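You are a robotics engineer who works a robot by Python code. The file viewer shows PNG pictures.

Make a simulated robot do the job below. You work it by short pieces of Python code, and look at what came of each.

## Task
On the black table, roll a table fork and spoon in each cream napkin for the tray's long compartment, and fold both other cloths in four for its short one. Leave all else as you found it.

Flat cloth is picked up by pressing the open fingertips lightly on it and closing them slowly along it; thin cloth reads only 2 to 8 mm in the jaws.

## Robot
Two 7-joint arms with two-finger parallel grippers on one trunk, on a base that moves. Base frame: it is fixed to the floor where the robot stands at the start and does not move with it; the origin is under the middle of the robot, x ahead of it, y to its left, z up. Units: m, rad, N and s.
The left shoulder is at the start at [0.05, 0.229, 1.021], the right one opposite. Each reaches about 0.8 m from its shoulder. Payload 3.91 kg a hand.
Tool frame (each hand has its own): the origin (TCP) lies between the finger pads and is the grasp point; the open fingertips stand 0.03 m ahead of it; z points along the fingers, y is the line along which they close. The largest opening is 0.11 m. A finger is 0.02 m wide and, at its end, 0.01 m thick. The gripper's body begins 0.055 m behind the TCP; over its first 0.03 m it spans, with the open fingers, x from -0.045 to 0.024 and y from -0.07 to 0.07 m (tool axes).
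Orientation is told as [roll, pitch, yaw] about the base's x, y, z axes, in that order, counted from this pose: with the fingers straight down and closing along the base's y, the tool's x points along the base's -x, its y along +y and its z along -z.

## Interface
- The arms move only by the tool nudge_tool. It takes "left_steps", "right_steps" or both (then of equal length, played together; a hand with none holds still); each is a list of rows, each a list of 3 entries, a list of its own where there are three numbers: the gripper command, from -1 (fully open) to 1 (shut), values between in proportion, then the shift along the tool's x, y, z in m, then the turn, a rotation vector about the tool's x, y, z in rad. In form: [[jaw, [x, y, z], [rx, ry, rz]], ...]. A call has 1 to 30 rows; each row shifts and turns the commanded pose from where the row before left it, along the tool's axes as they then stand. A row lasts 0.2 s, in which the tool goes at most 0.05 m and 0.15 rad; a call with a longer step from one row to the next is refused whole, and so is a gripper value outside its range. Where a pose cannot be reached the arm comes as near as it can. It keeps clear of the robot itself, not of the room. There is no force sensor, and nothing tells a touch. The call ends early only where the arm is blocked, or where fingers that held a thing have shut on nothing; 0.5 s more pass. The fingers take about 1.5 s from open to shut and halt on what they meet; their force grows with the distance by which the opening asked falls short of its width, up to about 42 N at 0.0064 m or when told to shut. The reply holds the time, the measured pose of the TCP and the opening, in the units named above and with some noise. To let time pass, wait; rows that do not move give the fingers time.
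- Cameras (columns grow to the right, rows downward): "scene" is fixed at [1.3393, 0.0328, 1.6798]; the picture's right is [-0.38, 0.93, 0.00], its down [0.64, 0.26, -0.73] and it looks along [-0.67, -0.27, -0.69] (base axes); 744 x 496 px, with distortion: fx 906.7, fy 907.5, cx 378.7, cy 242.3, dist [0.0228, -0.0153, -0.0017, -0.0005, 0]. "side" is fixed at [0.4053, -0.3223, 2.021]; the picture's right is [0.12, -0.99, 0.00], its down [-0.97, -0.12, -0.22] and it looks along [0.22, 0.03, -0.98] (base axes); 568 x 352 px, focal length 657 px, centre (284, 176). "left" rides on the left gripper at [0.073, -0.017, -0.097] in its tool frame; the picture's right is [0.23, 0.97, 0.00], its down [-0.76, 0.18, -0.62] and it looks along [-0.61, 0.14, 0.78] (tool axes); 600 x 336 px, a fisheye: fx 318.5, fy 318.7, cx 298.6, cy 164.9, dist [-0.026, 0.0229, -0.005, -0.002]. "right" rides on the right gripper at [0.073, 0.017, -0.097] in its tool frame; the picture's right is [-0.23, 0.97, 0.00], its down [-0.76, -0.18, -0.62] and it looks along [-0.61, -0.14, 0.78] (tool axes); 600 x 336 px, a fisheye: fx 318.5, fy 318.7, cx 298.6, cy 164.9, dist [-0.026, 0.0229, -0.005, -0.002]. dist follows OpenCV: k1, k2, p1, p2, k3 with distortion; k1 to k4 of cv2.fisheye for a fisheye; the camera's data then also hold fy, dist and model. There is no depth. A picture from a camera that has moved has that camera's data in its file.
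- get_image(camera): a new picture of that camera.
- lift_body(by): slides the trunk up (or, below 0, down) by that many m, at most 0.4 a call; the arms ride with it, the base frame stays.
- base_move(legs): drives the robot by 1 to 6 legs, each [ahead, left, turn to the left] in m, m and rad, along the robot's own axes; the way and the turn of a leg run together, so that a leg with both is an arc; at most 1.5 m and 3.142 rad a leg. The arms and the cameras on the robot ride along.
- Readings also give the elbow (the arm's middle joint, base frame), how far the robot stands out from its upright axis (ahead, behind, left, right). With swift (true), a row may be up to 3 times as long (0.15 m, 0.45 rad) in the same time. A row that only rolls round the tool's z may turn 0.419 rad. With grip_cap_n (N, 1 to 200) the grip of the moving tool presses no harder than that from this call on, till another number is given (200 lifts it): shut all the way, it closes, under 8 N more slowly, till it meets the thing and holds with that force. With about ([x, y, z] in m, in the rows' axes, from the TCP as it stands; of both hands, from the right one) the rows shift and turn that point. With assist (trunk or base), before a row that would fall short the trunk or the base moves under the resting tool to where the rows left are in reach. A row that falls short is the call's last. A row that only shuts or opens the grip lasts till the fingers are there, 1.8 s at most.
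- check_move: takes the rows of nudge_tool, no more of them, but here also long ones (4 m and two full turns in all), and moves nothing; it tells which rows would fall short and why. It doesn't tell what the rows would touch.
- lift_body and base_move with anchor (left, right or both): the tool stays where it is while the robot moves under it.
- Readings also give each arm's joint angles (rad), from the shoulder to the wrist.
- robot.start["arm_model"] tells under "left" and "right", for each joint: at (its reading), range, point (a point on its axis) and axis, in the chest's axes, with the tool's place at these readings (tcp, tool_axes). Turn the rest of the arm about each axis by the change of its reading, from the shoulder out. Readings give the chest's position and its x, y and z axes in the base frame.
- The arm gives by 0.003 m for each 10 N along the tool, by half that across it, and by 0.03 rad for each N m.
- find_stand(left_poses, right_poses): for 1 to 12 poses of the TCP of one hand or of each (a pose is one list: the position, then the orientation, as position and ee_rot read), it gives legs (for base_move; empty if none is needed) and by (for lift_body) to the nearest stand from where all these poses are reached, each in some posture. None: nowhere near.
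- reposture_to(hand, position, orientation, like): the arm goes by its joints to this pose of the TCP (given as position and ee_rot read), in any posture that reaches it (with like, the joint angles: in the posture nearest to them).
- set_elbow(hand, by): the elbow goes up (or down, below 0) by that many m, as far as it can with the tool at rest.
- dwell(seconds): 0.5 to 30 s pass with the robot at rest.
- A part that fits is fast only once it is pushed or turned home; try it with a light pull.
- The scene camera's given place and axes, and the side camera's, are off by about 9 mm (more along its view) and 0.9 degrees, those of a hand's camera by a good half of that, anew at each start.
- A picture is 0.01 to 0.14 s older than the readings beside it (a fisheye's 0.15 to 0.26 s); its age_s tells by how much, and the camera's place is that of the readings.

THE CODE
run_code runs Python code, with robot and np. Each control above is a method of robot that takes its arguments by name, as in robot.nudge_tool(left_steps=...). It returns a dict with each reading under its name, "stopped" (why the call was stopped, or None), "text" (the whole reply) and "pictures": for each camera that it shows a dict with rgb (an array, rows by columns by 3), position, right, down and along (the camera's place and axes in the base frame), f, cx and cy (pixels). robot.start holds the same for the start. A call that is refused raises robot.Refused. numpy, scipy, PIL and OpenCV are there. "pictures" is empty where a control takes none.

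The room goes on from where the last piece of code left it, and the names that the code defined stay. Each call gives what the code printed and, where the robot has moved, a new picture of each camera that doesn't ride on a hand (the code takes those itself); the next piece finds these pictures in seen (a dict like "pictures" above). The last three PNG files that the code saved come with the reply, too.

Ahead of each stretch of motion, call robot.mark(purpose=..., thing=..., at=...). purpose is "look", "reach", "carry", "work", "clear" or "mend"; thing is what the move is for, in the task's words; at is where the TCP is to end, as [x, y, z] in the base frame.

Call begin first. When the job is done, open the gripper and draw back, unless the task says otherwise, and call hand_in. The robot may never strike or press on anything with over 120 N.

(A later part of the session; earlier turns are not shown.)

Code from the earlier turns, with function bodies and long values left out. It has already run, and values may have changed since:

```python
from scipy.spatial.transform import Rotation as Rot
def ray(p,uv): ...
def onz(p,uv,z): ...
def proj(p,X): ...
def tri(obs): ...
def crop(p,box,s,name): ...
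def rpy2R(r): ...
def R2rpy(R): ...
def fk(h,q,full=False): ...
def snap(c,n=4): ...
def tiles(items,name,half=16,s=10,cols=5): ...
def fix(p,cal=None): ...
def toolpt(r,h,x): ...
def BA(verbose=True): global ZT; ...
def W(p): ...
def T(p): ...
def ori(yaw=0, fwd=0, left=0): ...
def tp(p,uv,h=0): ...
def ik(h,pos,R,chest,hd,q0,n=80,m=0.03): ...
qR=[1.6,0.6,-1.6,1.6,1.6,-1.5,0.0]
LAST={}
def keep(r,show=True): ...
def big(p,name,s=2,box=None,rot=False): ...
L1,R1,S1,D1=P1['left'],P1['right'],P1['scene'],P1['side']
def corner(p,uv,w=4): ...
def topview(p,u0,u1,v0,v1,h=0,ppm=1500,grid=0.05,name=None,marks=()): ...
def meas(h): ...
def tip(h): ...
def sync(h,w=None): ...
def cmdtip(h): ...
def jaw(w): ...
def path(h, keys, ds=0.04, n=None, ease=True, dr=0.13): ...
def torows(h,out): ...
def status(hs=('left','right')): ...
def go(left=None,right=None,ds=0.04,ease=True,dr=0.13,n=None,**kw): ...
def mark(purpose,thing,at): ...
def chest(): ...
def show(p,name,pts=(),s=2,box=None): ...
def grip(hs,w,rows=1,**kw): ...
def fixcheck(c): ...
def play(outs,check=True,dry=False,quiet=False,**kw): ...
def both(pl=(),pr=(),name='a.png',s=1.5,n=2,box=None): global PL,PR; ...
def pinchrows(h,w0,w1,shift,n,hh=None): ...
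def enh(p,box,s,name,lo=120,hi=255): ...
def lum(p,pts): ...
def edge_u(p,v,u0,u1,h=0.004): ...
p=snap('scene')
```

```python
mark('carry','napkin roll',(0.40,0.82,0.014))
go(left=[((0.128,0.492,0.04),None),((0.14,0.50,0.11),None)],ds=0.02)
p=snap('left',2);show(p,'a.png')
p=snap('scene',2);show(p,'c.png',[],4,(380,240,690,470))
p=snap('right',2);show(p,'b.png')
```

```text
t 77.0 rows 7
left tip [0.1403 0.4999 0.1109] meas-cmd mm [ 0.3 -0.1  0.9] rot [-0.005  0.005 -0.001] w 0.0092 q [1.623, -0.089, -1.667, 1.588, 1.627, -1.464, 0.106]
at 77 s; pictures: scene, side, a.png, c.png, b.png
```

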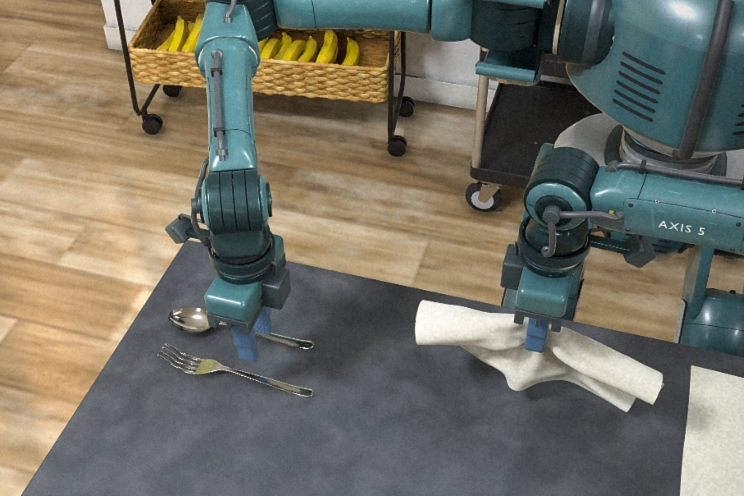

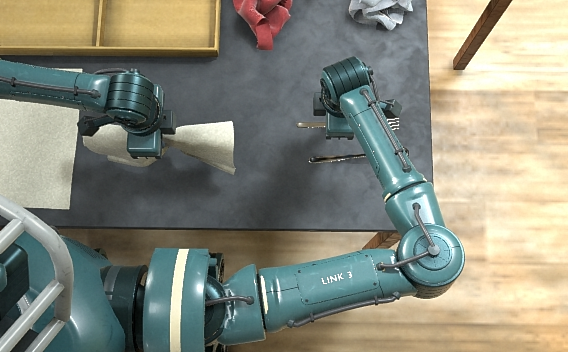

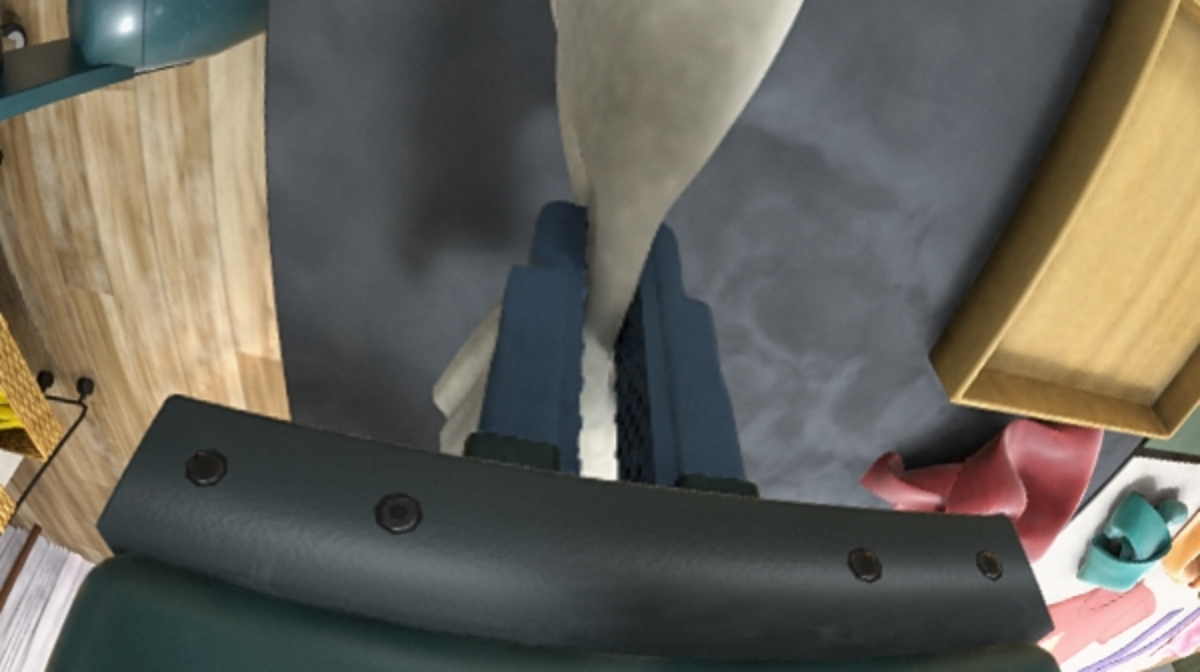

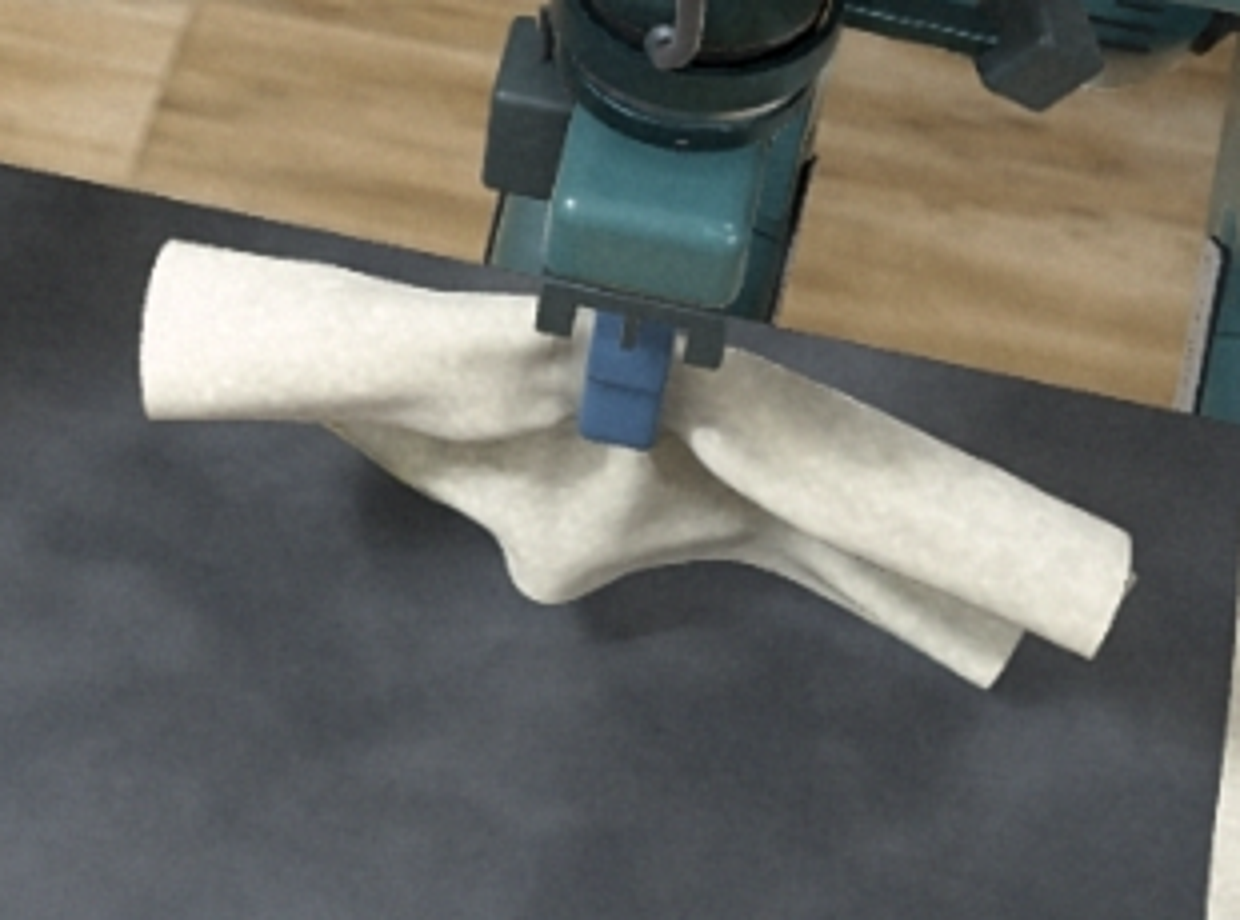

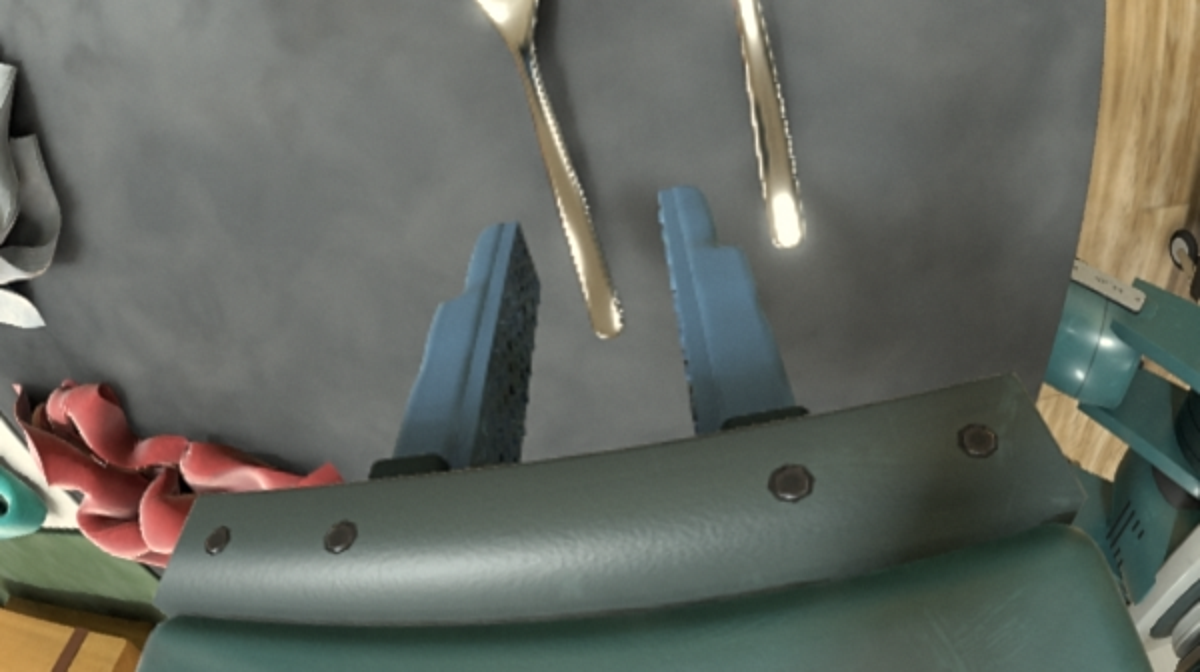

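```python
mark('work','napkin roll',(0.13,0.50,0.014))
go(left=[((0.23,0.50,0.10),None),((0.27,0.50,0.07),ori(-90,-3)),((0.245,0.50,0.04),ori(-90,-12)),((0.19,0.50,0.022),ori(-90,-28)),((0.13,0.50,0.015),ori(-90,-42))],ds=0.03)
p=snap('left',2);show(p,'a.png')
p=snap('scene',2);show(p,'c.png',[],4,(380,280,690,490))
p=snap('side',2);topview(p,0.05,0.27,0.33,0.66,h=0.012,ppm=3500,name='b.png',grid=0.02)
```

```text
t 80.4 rows 12
left tip [0.1308 0.4998 0.0166] meas-cmd mm [ 0.8 -0.2  1.6] rot [-0.005  0.005 -0.001] w 0.0073 q [1.225, -0.258, -1.616, 0.78, 1.946, -1.73, -0.51]
at 80 s; pictures: scene, side, a.png, c.png, b.png
```

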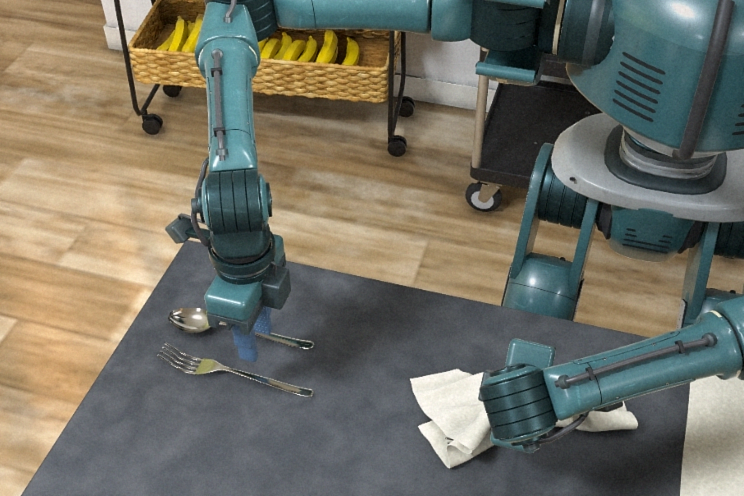

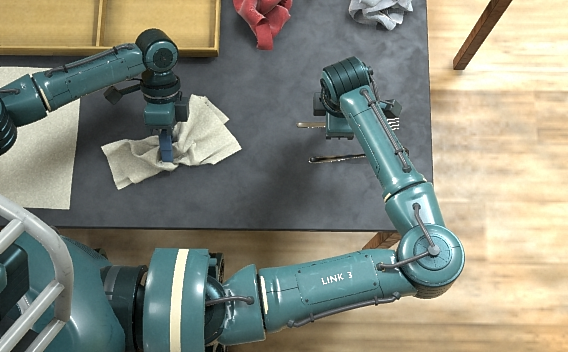

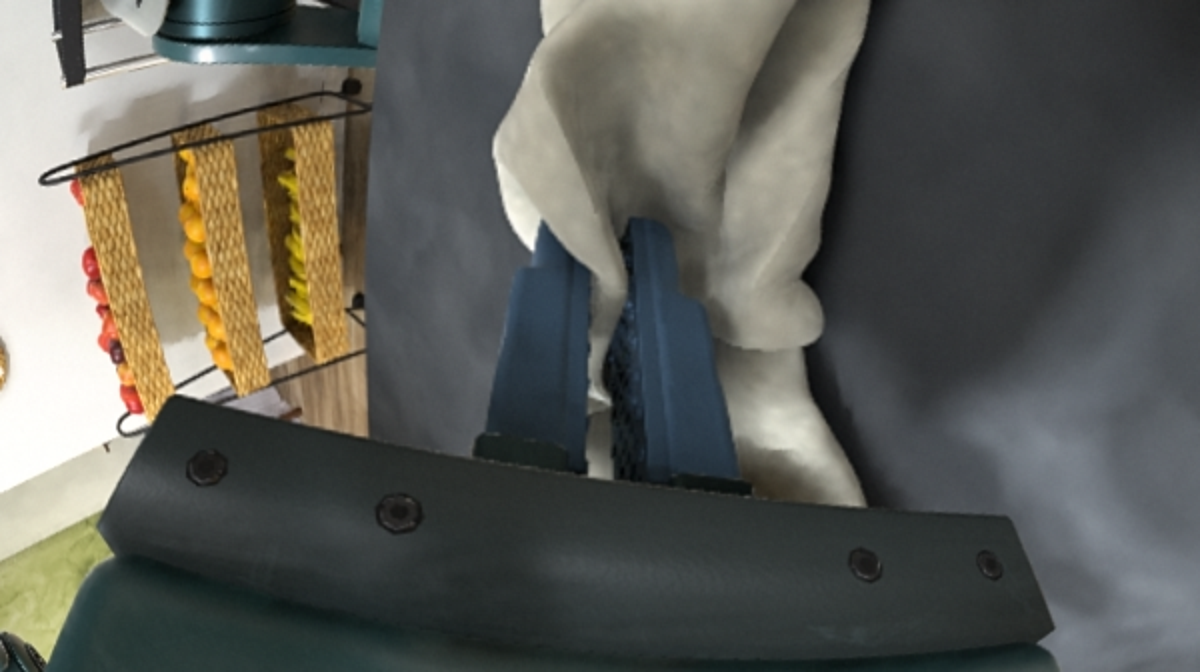

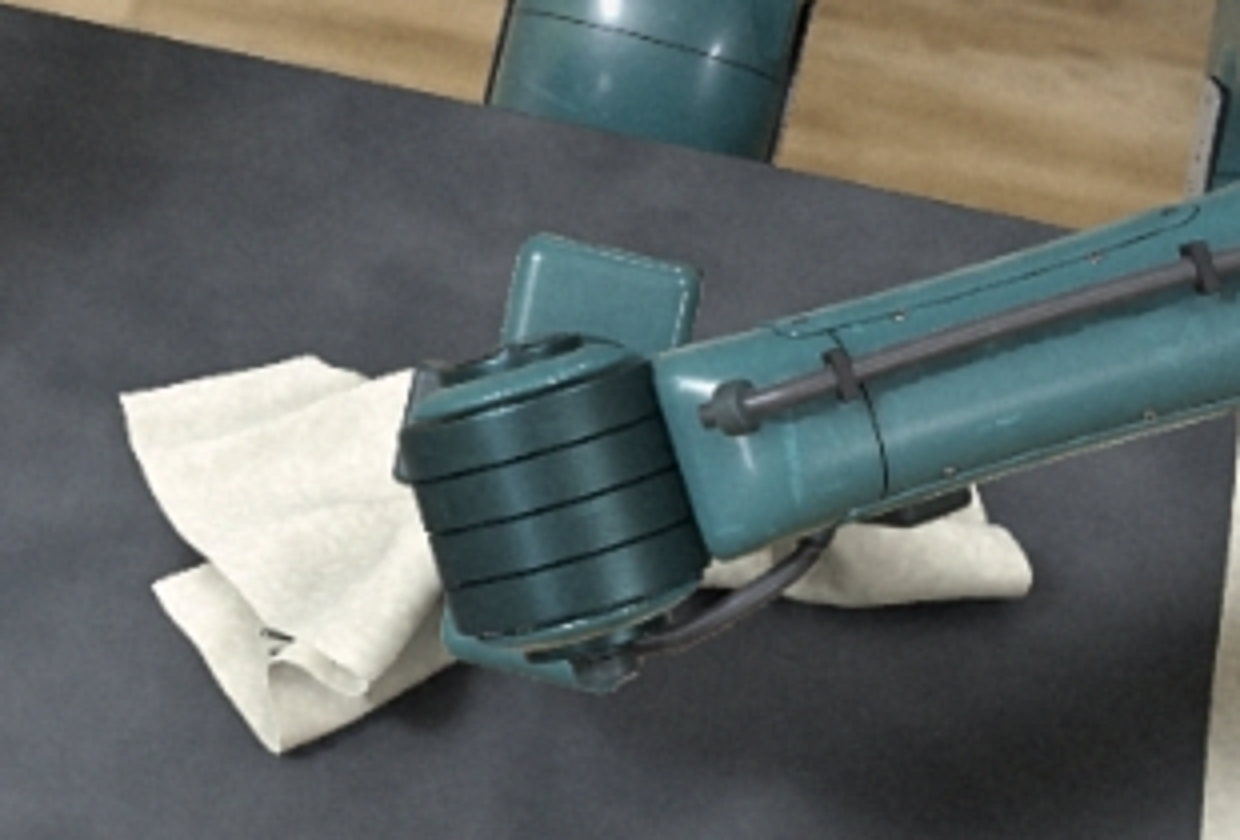

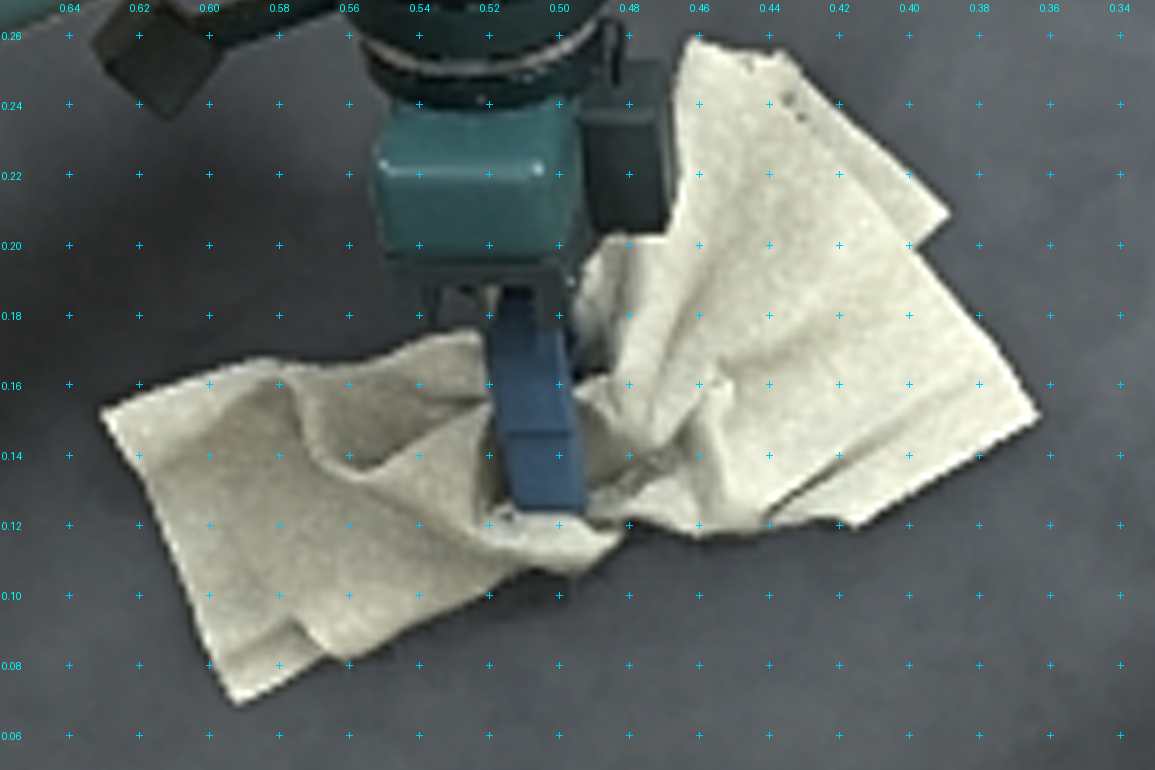

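```python
mark('mend','napkin roll',(0.225,0.515,0.014))
go(left=[((0.18,0.51,0.016),ori(-90,-20)),((0.225,0.515,0.014),ori(-90,0))],ds=0.02)
p=snap('left',2);show(p,'a.png')
p=snap('scene',2);show(p,'c.png',[],4,(360,290,670,496))
p=snap('side',2);topview(p,0.08,0.32,0.33,0.66,h=0.012,ppm=3500,name='b.png',grid=0.02)
```

```text
t 82.2 rows 7
left tip [0.2254 0.5146 0.0151] meas-cmd mm [ 0.4 -0.4  1.1] rot [-0.007 -0.002 -0.006] w 0.0073 q [1.433, -0.091, -1.766, 1.264, 1.492, -1.349, -0.195]
at 82 s; pictures: scene, side, a.png, c.png, b.png
```

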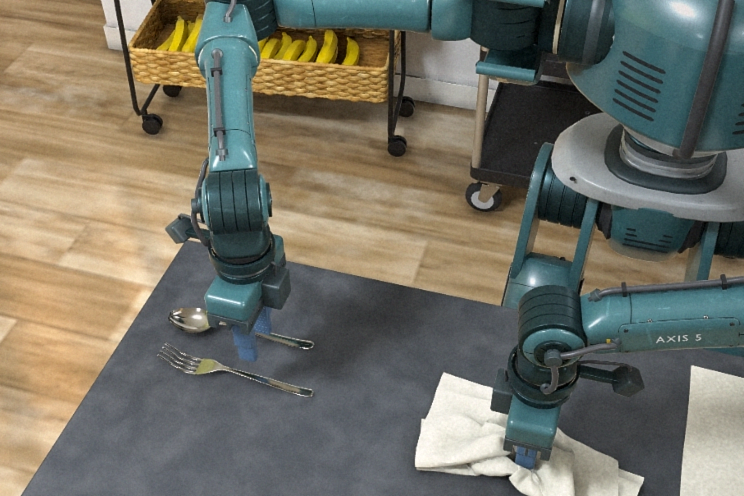

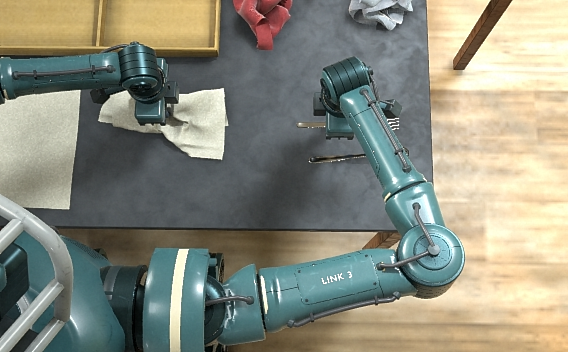

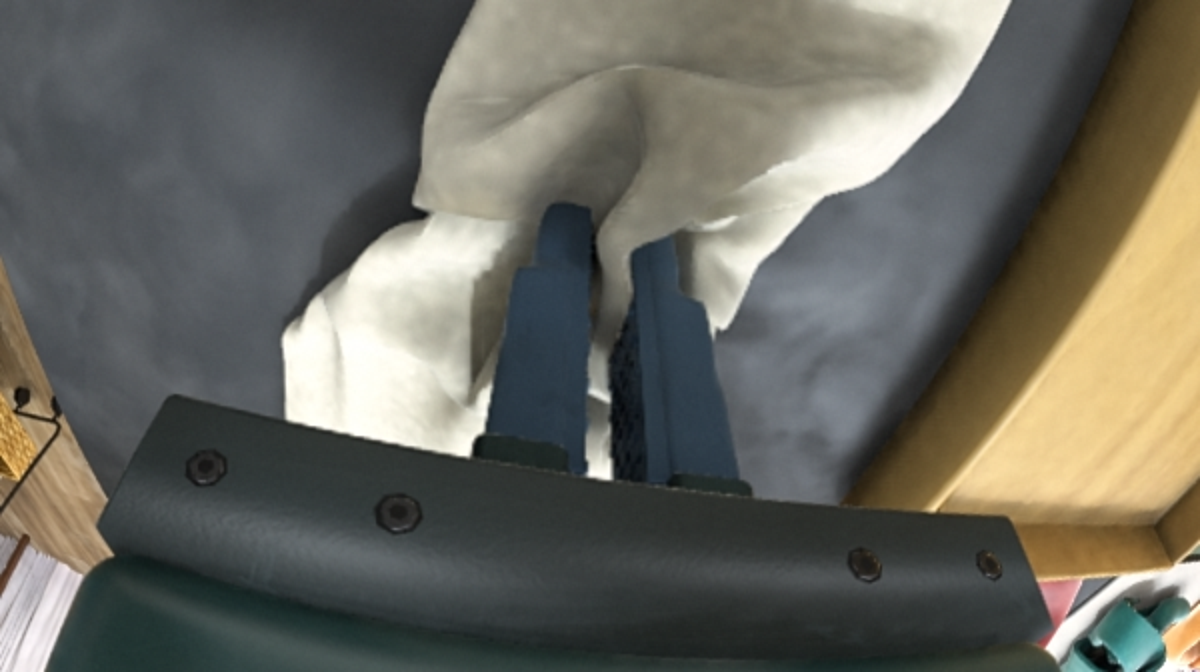

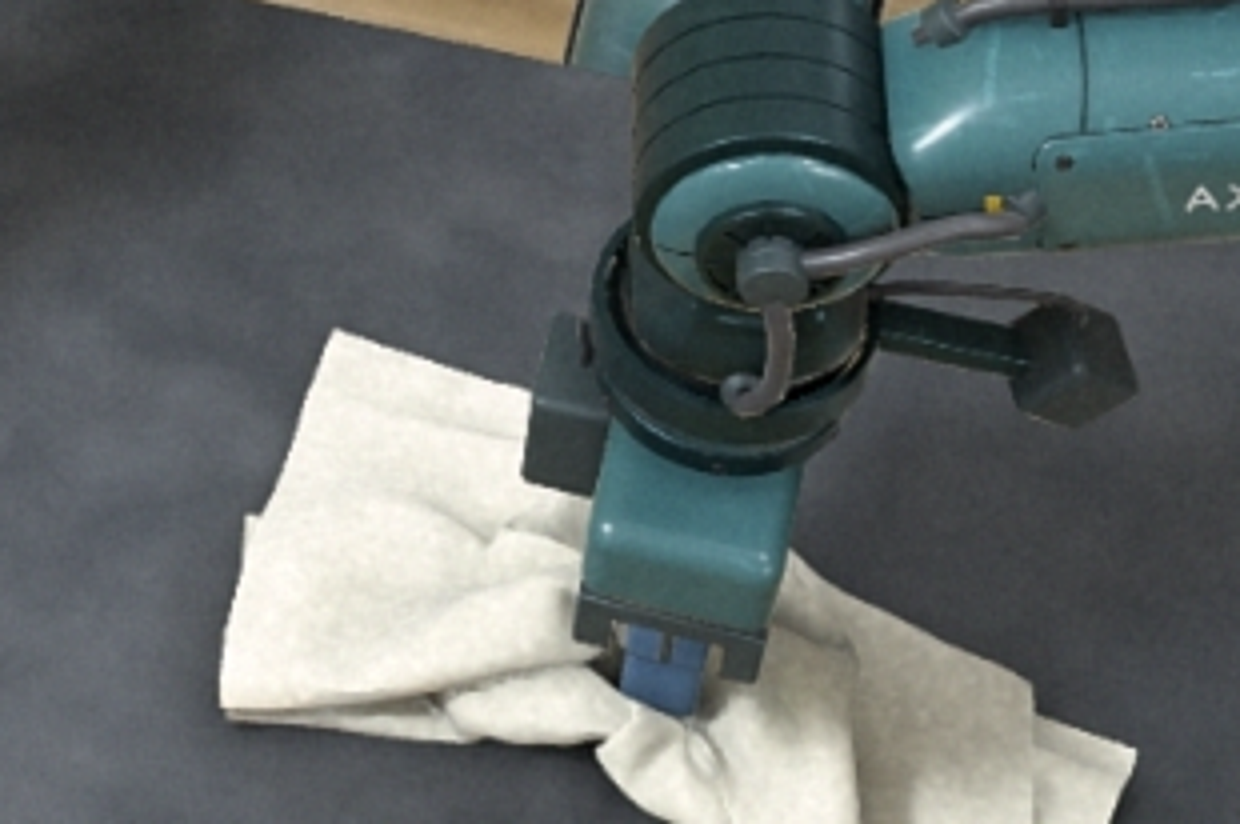

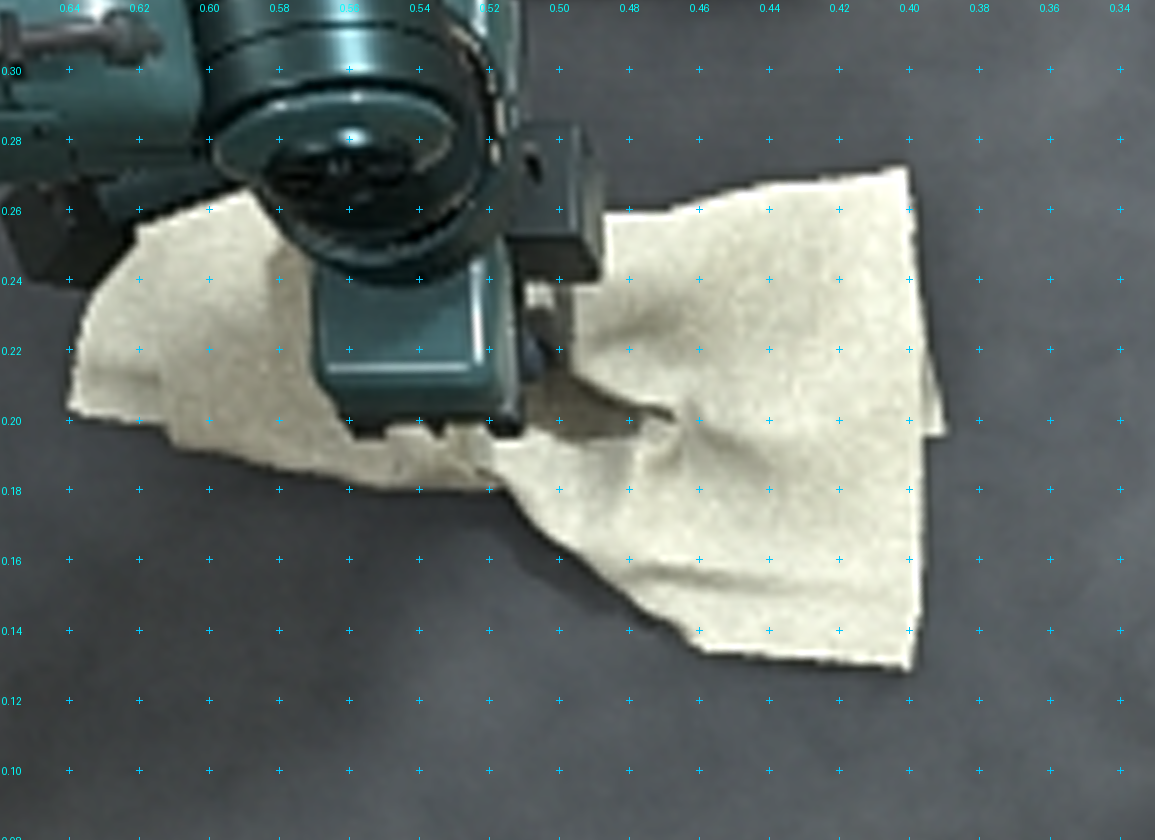

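```python
grip(['left'],0.04,quiet=True)
go(left=[((0.225,0.517,0.06),None),((0.20,0.66,0.12),None,0.03)],ds=0.035)
p=snap('left',2);show(p,'a.png')
p=snap('scene',3);show(p,'c.png',[],4,(380,330,670,496))
p=snap('side',3);topview(p,0.08,0.32,0.33,0.66,h=0.012,ppm=3500,name='b.png',grid=0.02)
```

```text
t 85.4 rows 7
left tip [0.2008 0.6599 0.121 ] meas-cmd mm [ 0.8 -0.1  1. ] rot [-0.004 -0.004  0.002] w 0.03 q [1.63, 0.415, -1.655, 1.847, 1.604, -1.496, -0.138]
at 85 s; pictures: scene, side, a.png, c.png, b.png
```

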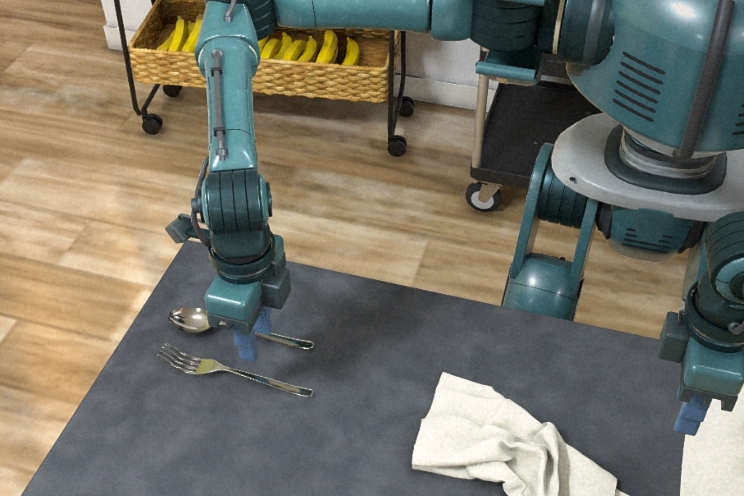

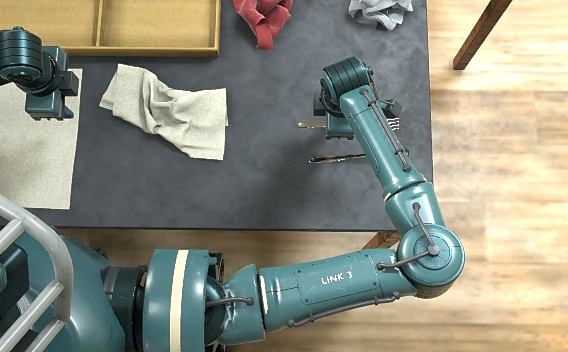

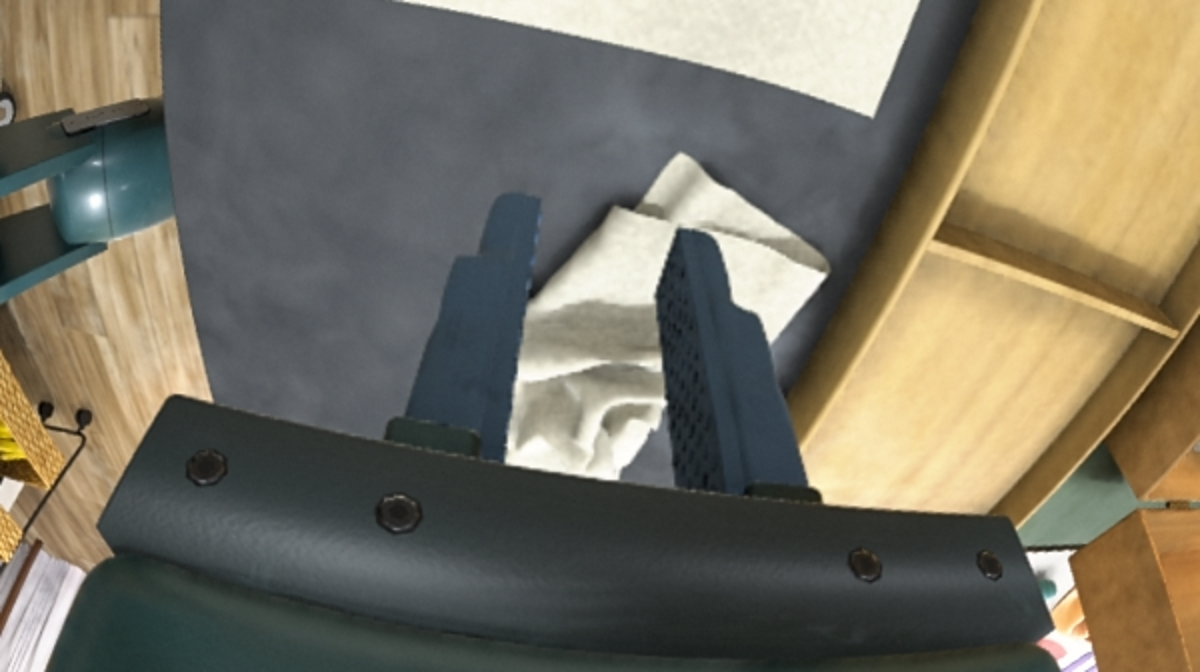

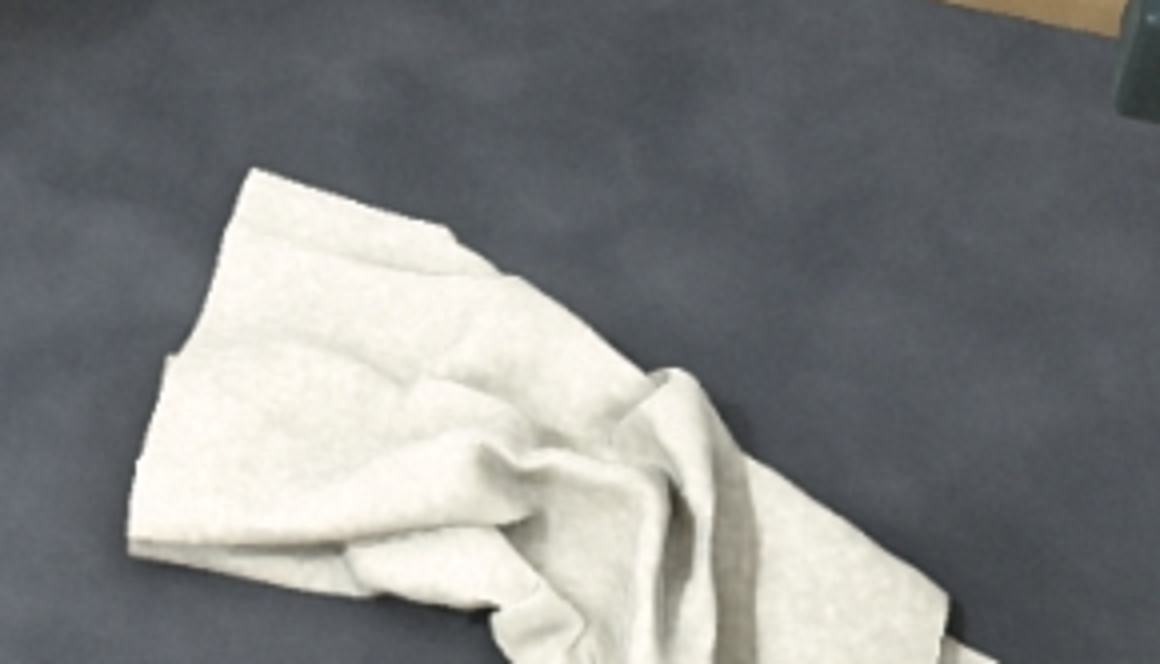

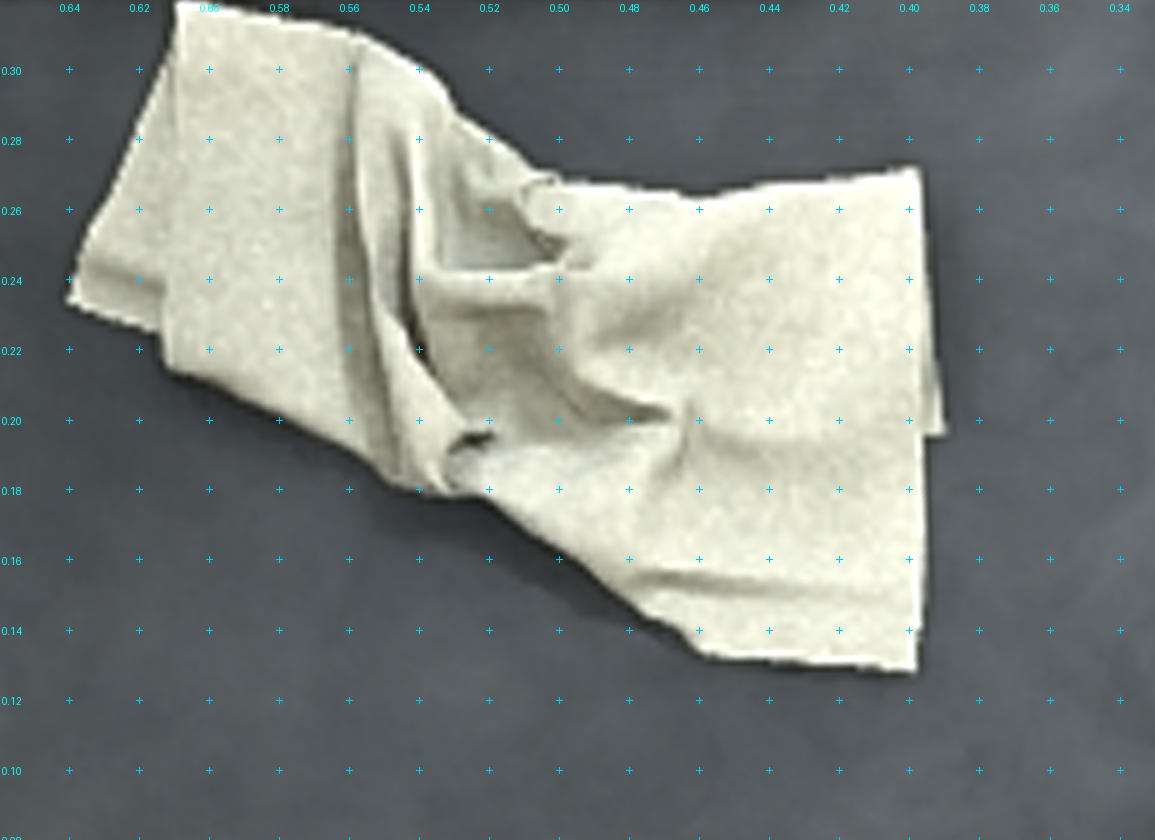

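```python
PR=snap('right',3)
topview(PR,0.10,0.24,0.10,0.28,h=0.008,ppm=5000,name='a.png',grid=0.02)
ch,hd=chest()
for p in [(0.12,0.823,0.036),(0.12,0.823,0.08)]:
    print(ik('right',W(p),ori(90),ch,hd,qR))
```

```text
(array([ 1.1569, -0.3714, -1.5709,  1.2101,  1.1566, -1.5716,  0.006 ]), np.float64(0.001908667299964014), array([ 0.3078, -0.0979, -0.1133]))
(array([ 1.2995, -0.3714, -1.5709,  1.2591,  1.2996, -1.584 ,  0.0537]), np.float64(0.0015157625004971955), array([ 0.3213, -0.0979, -0.0755]))
at 85 s; pictures: a.png
```

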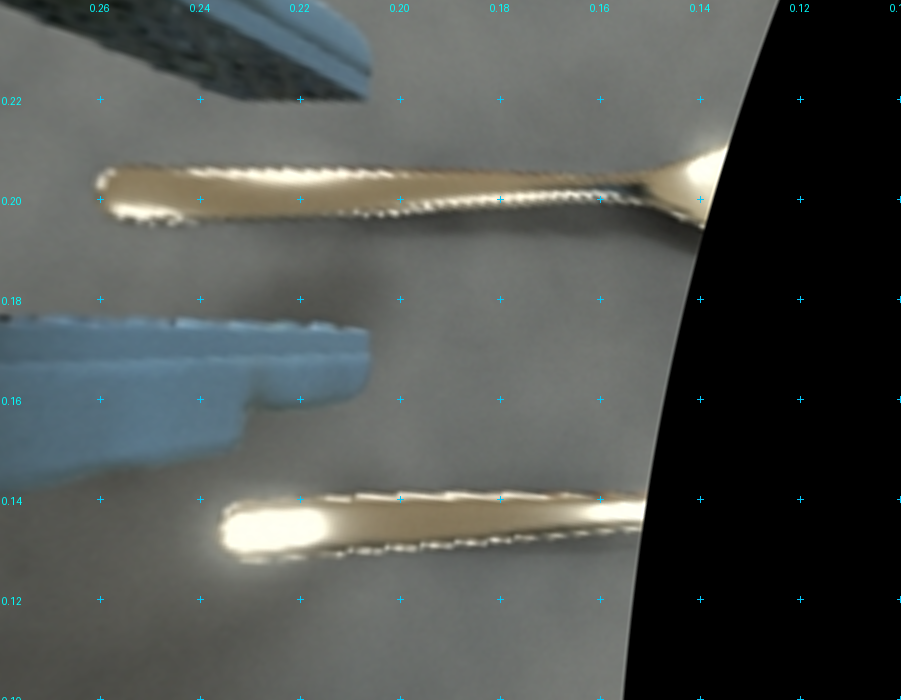

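```python
mark('reach','table fork',(0.2017,0.170,0.005))
RL=ori(90,0,8)
go(right=[((0.2017,0.172,0.025),RL,0.03),((0.2017,0.170,0.005),RL,0.028)],ds=0.02)
p=snap('right',2);show(p,'b.png',[tip('right')],1.5)
grip(['right'],0.0,grip_cap_n=20)
assert 0.003<LAST['right_grip_width']<0.014
mark('carry','table fork',(0.120,0.820,0.0075))
kw=dict(right=[((0.195,0.18,0.045),None),((0.12,0.45,0.075),None),((0.12,0.76,0.05),None),((0.120,0.820,0.022),None)],left=[((0.13,0.86,0.11),ori(-45)),((0.07,0.985,0.08),ori(0),0.028)],ds=0.045)
go(**kw)
both(s=1.7)
```

```text
t 86.8 rows 5
right tip [0.2007 0.1704 0.0048] meas-cmd mm [-1.   0.4 -0.2] rot [ 0.003  0.002 -0.002] w 0.0281 q [1.436, 1.365, -1.805, 1.602, 1.681, -1.176, -1.382]
t 88.3 rows 1
right tip [0.2011 0.1707 0.0048] meas-cmd mm [-0.6  0.7 -0.2] rot [ 0.003  0.002 -0.002] w 0.0066 q [1.435, 1.363, -1.803, 1.602, 1.679, -1.178, -1.381]
t 92.4 rows 18
left tip [0.0704 0.9851 0.0798] meas-cmd mm [ 0.4  0.1 -0.2] rot [0.003 0.    0.001] w 0.0271 q [1.548, 1.693, -1.745, 2.374, 1.428, -1.435, 0.695]
right tip [0.1205 0.8208 0.0223] meas-cmd mm [0.5 0.8 0.3] rot [0.005 0.    0.002] w 0.0066 q [1.375, -0.274, -1.738, 1.379, 1.389, -1.281, 0.108]
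at 92 s; pictures: scene, side, b.png, a.png
```

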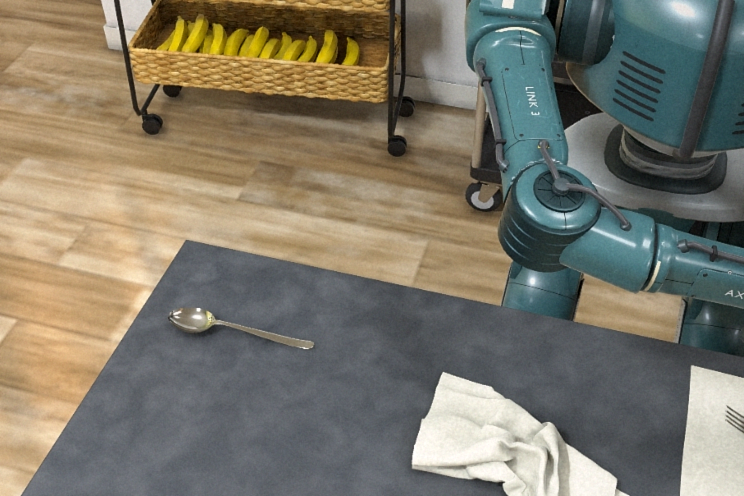

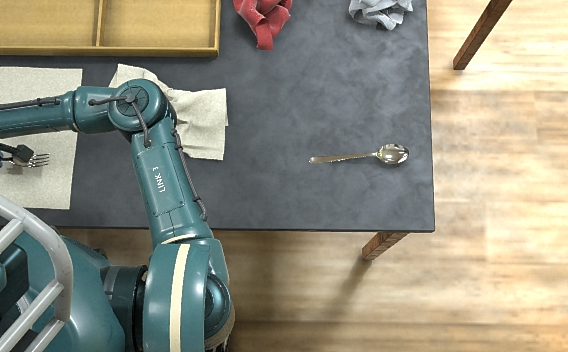

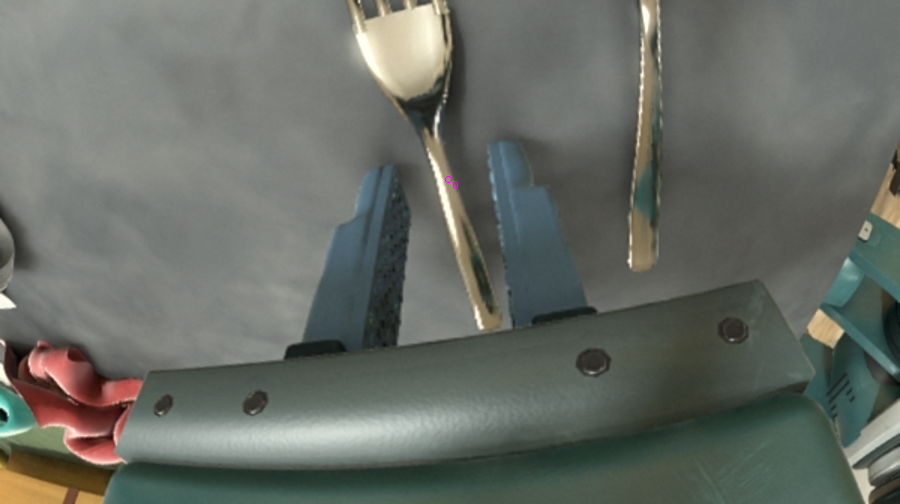

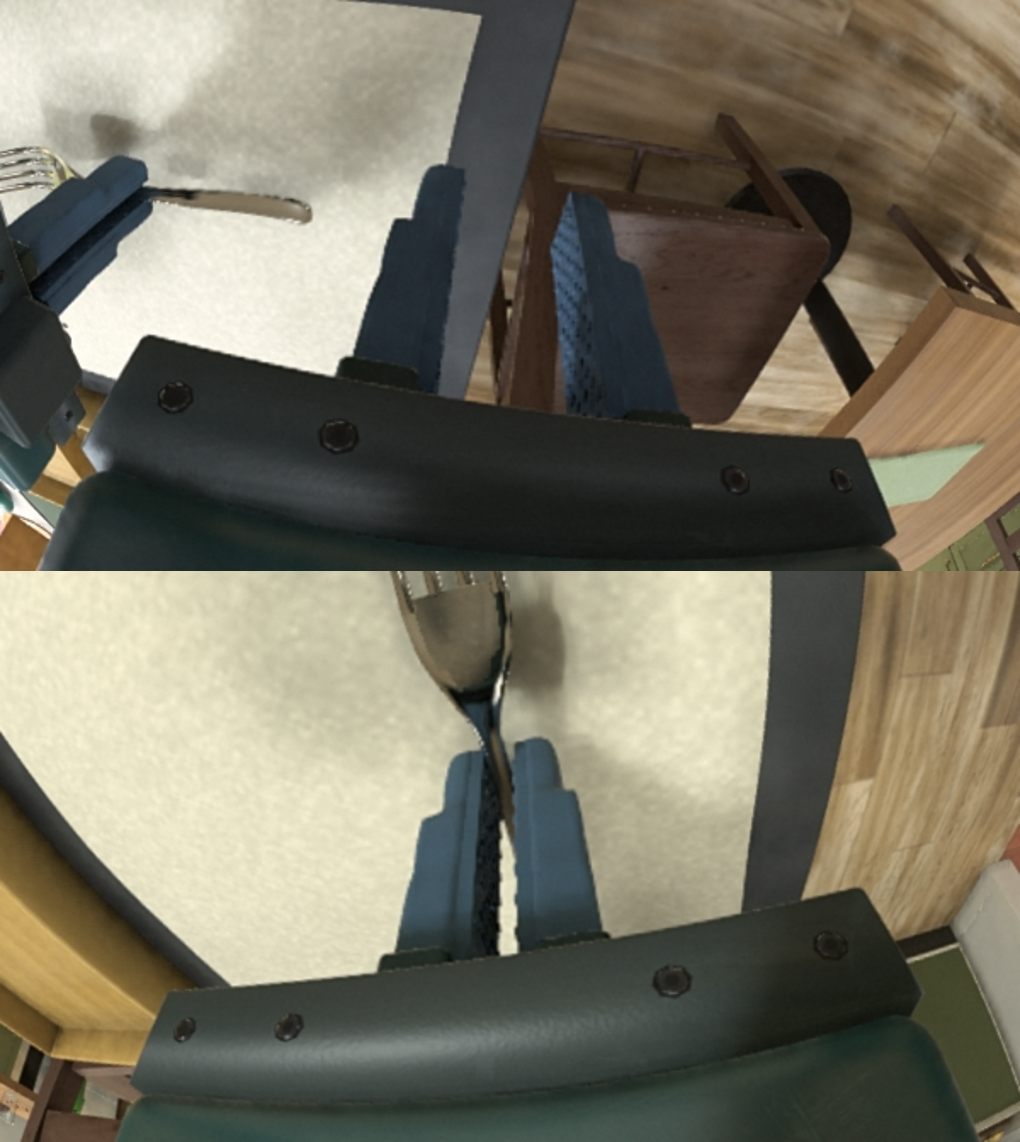

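```python
go(right=[((0.120,0.820,0.0075),None)],ds=0.012,quiet=True)
grip(['right'],0.028,quiet=True)
mark('reach','table spoon',(0.139,0.131,0.010))
RS=Rot.from_euler('z',4.3,degrees=True).as_matrix()@RL
go(right=[((0.12,0.815,0.045),None),((0.12,0.45,0.08),None),((0.138,0.16,0.055),RS),((0.139,0.133,0.035),RS)],ds=0.045)
PR=snap('right',2);show(PR,'a.png',[(0.139,0.131,0.018),(0.1335,0.236,0.004),(0.1407,0.108,0.02)])
PL=snap('left',3);show(PL,'b.png');show(L1,'c.png',[],5,(440,40,600,280))
```

```text
t 99.0 rows 20
right tip [0.1386 0.1334 0.0347] meas-cmd mm [-0.4  0.4 -0.3] rot [ 0.     0.    -0.005] w 0.0277 q [1.403, 1.6, -1.7, 1.747, 1.669, -1.271, -1.536]
at 99 s; pictures: scene, side, a.png, b.png, c.png
```

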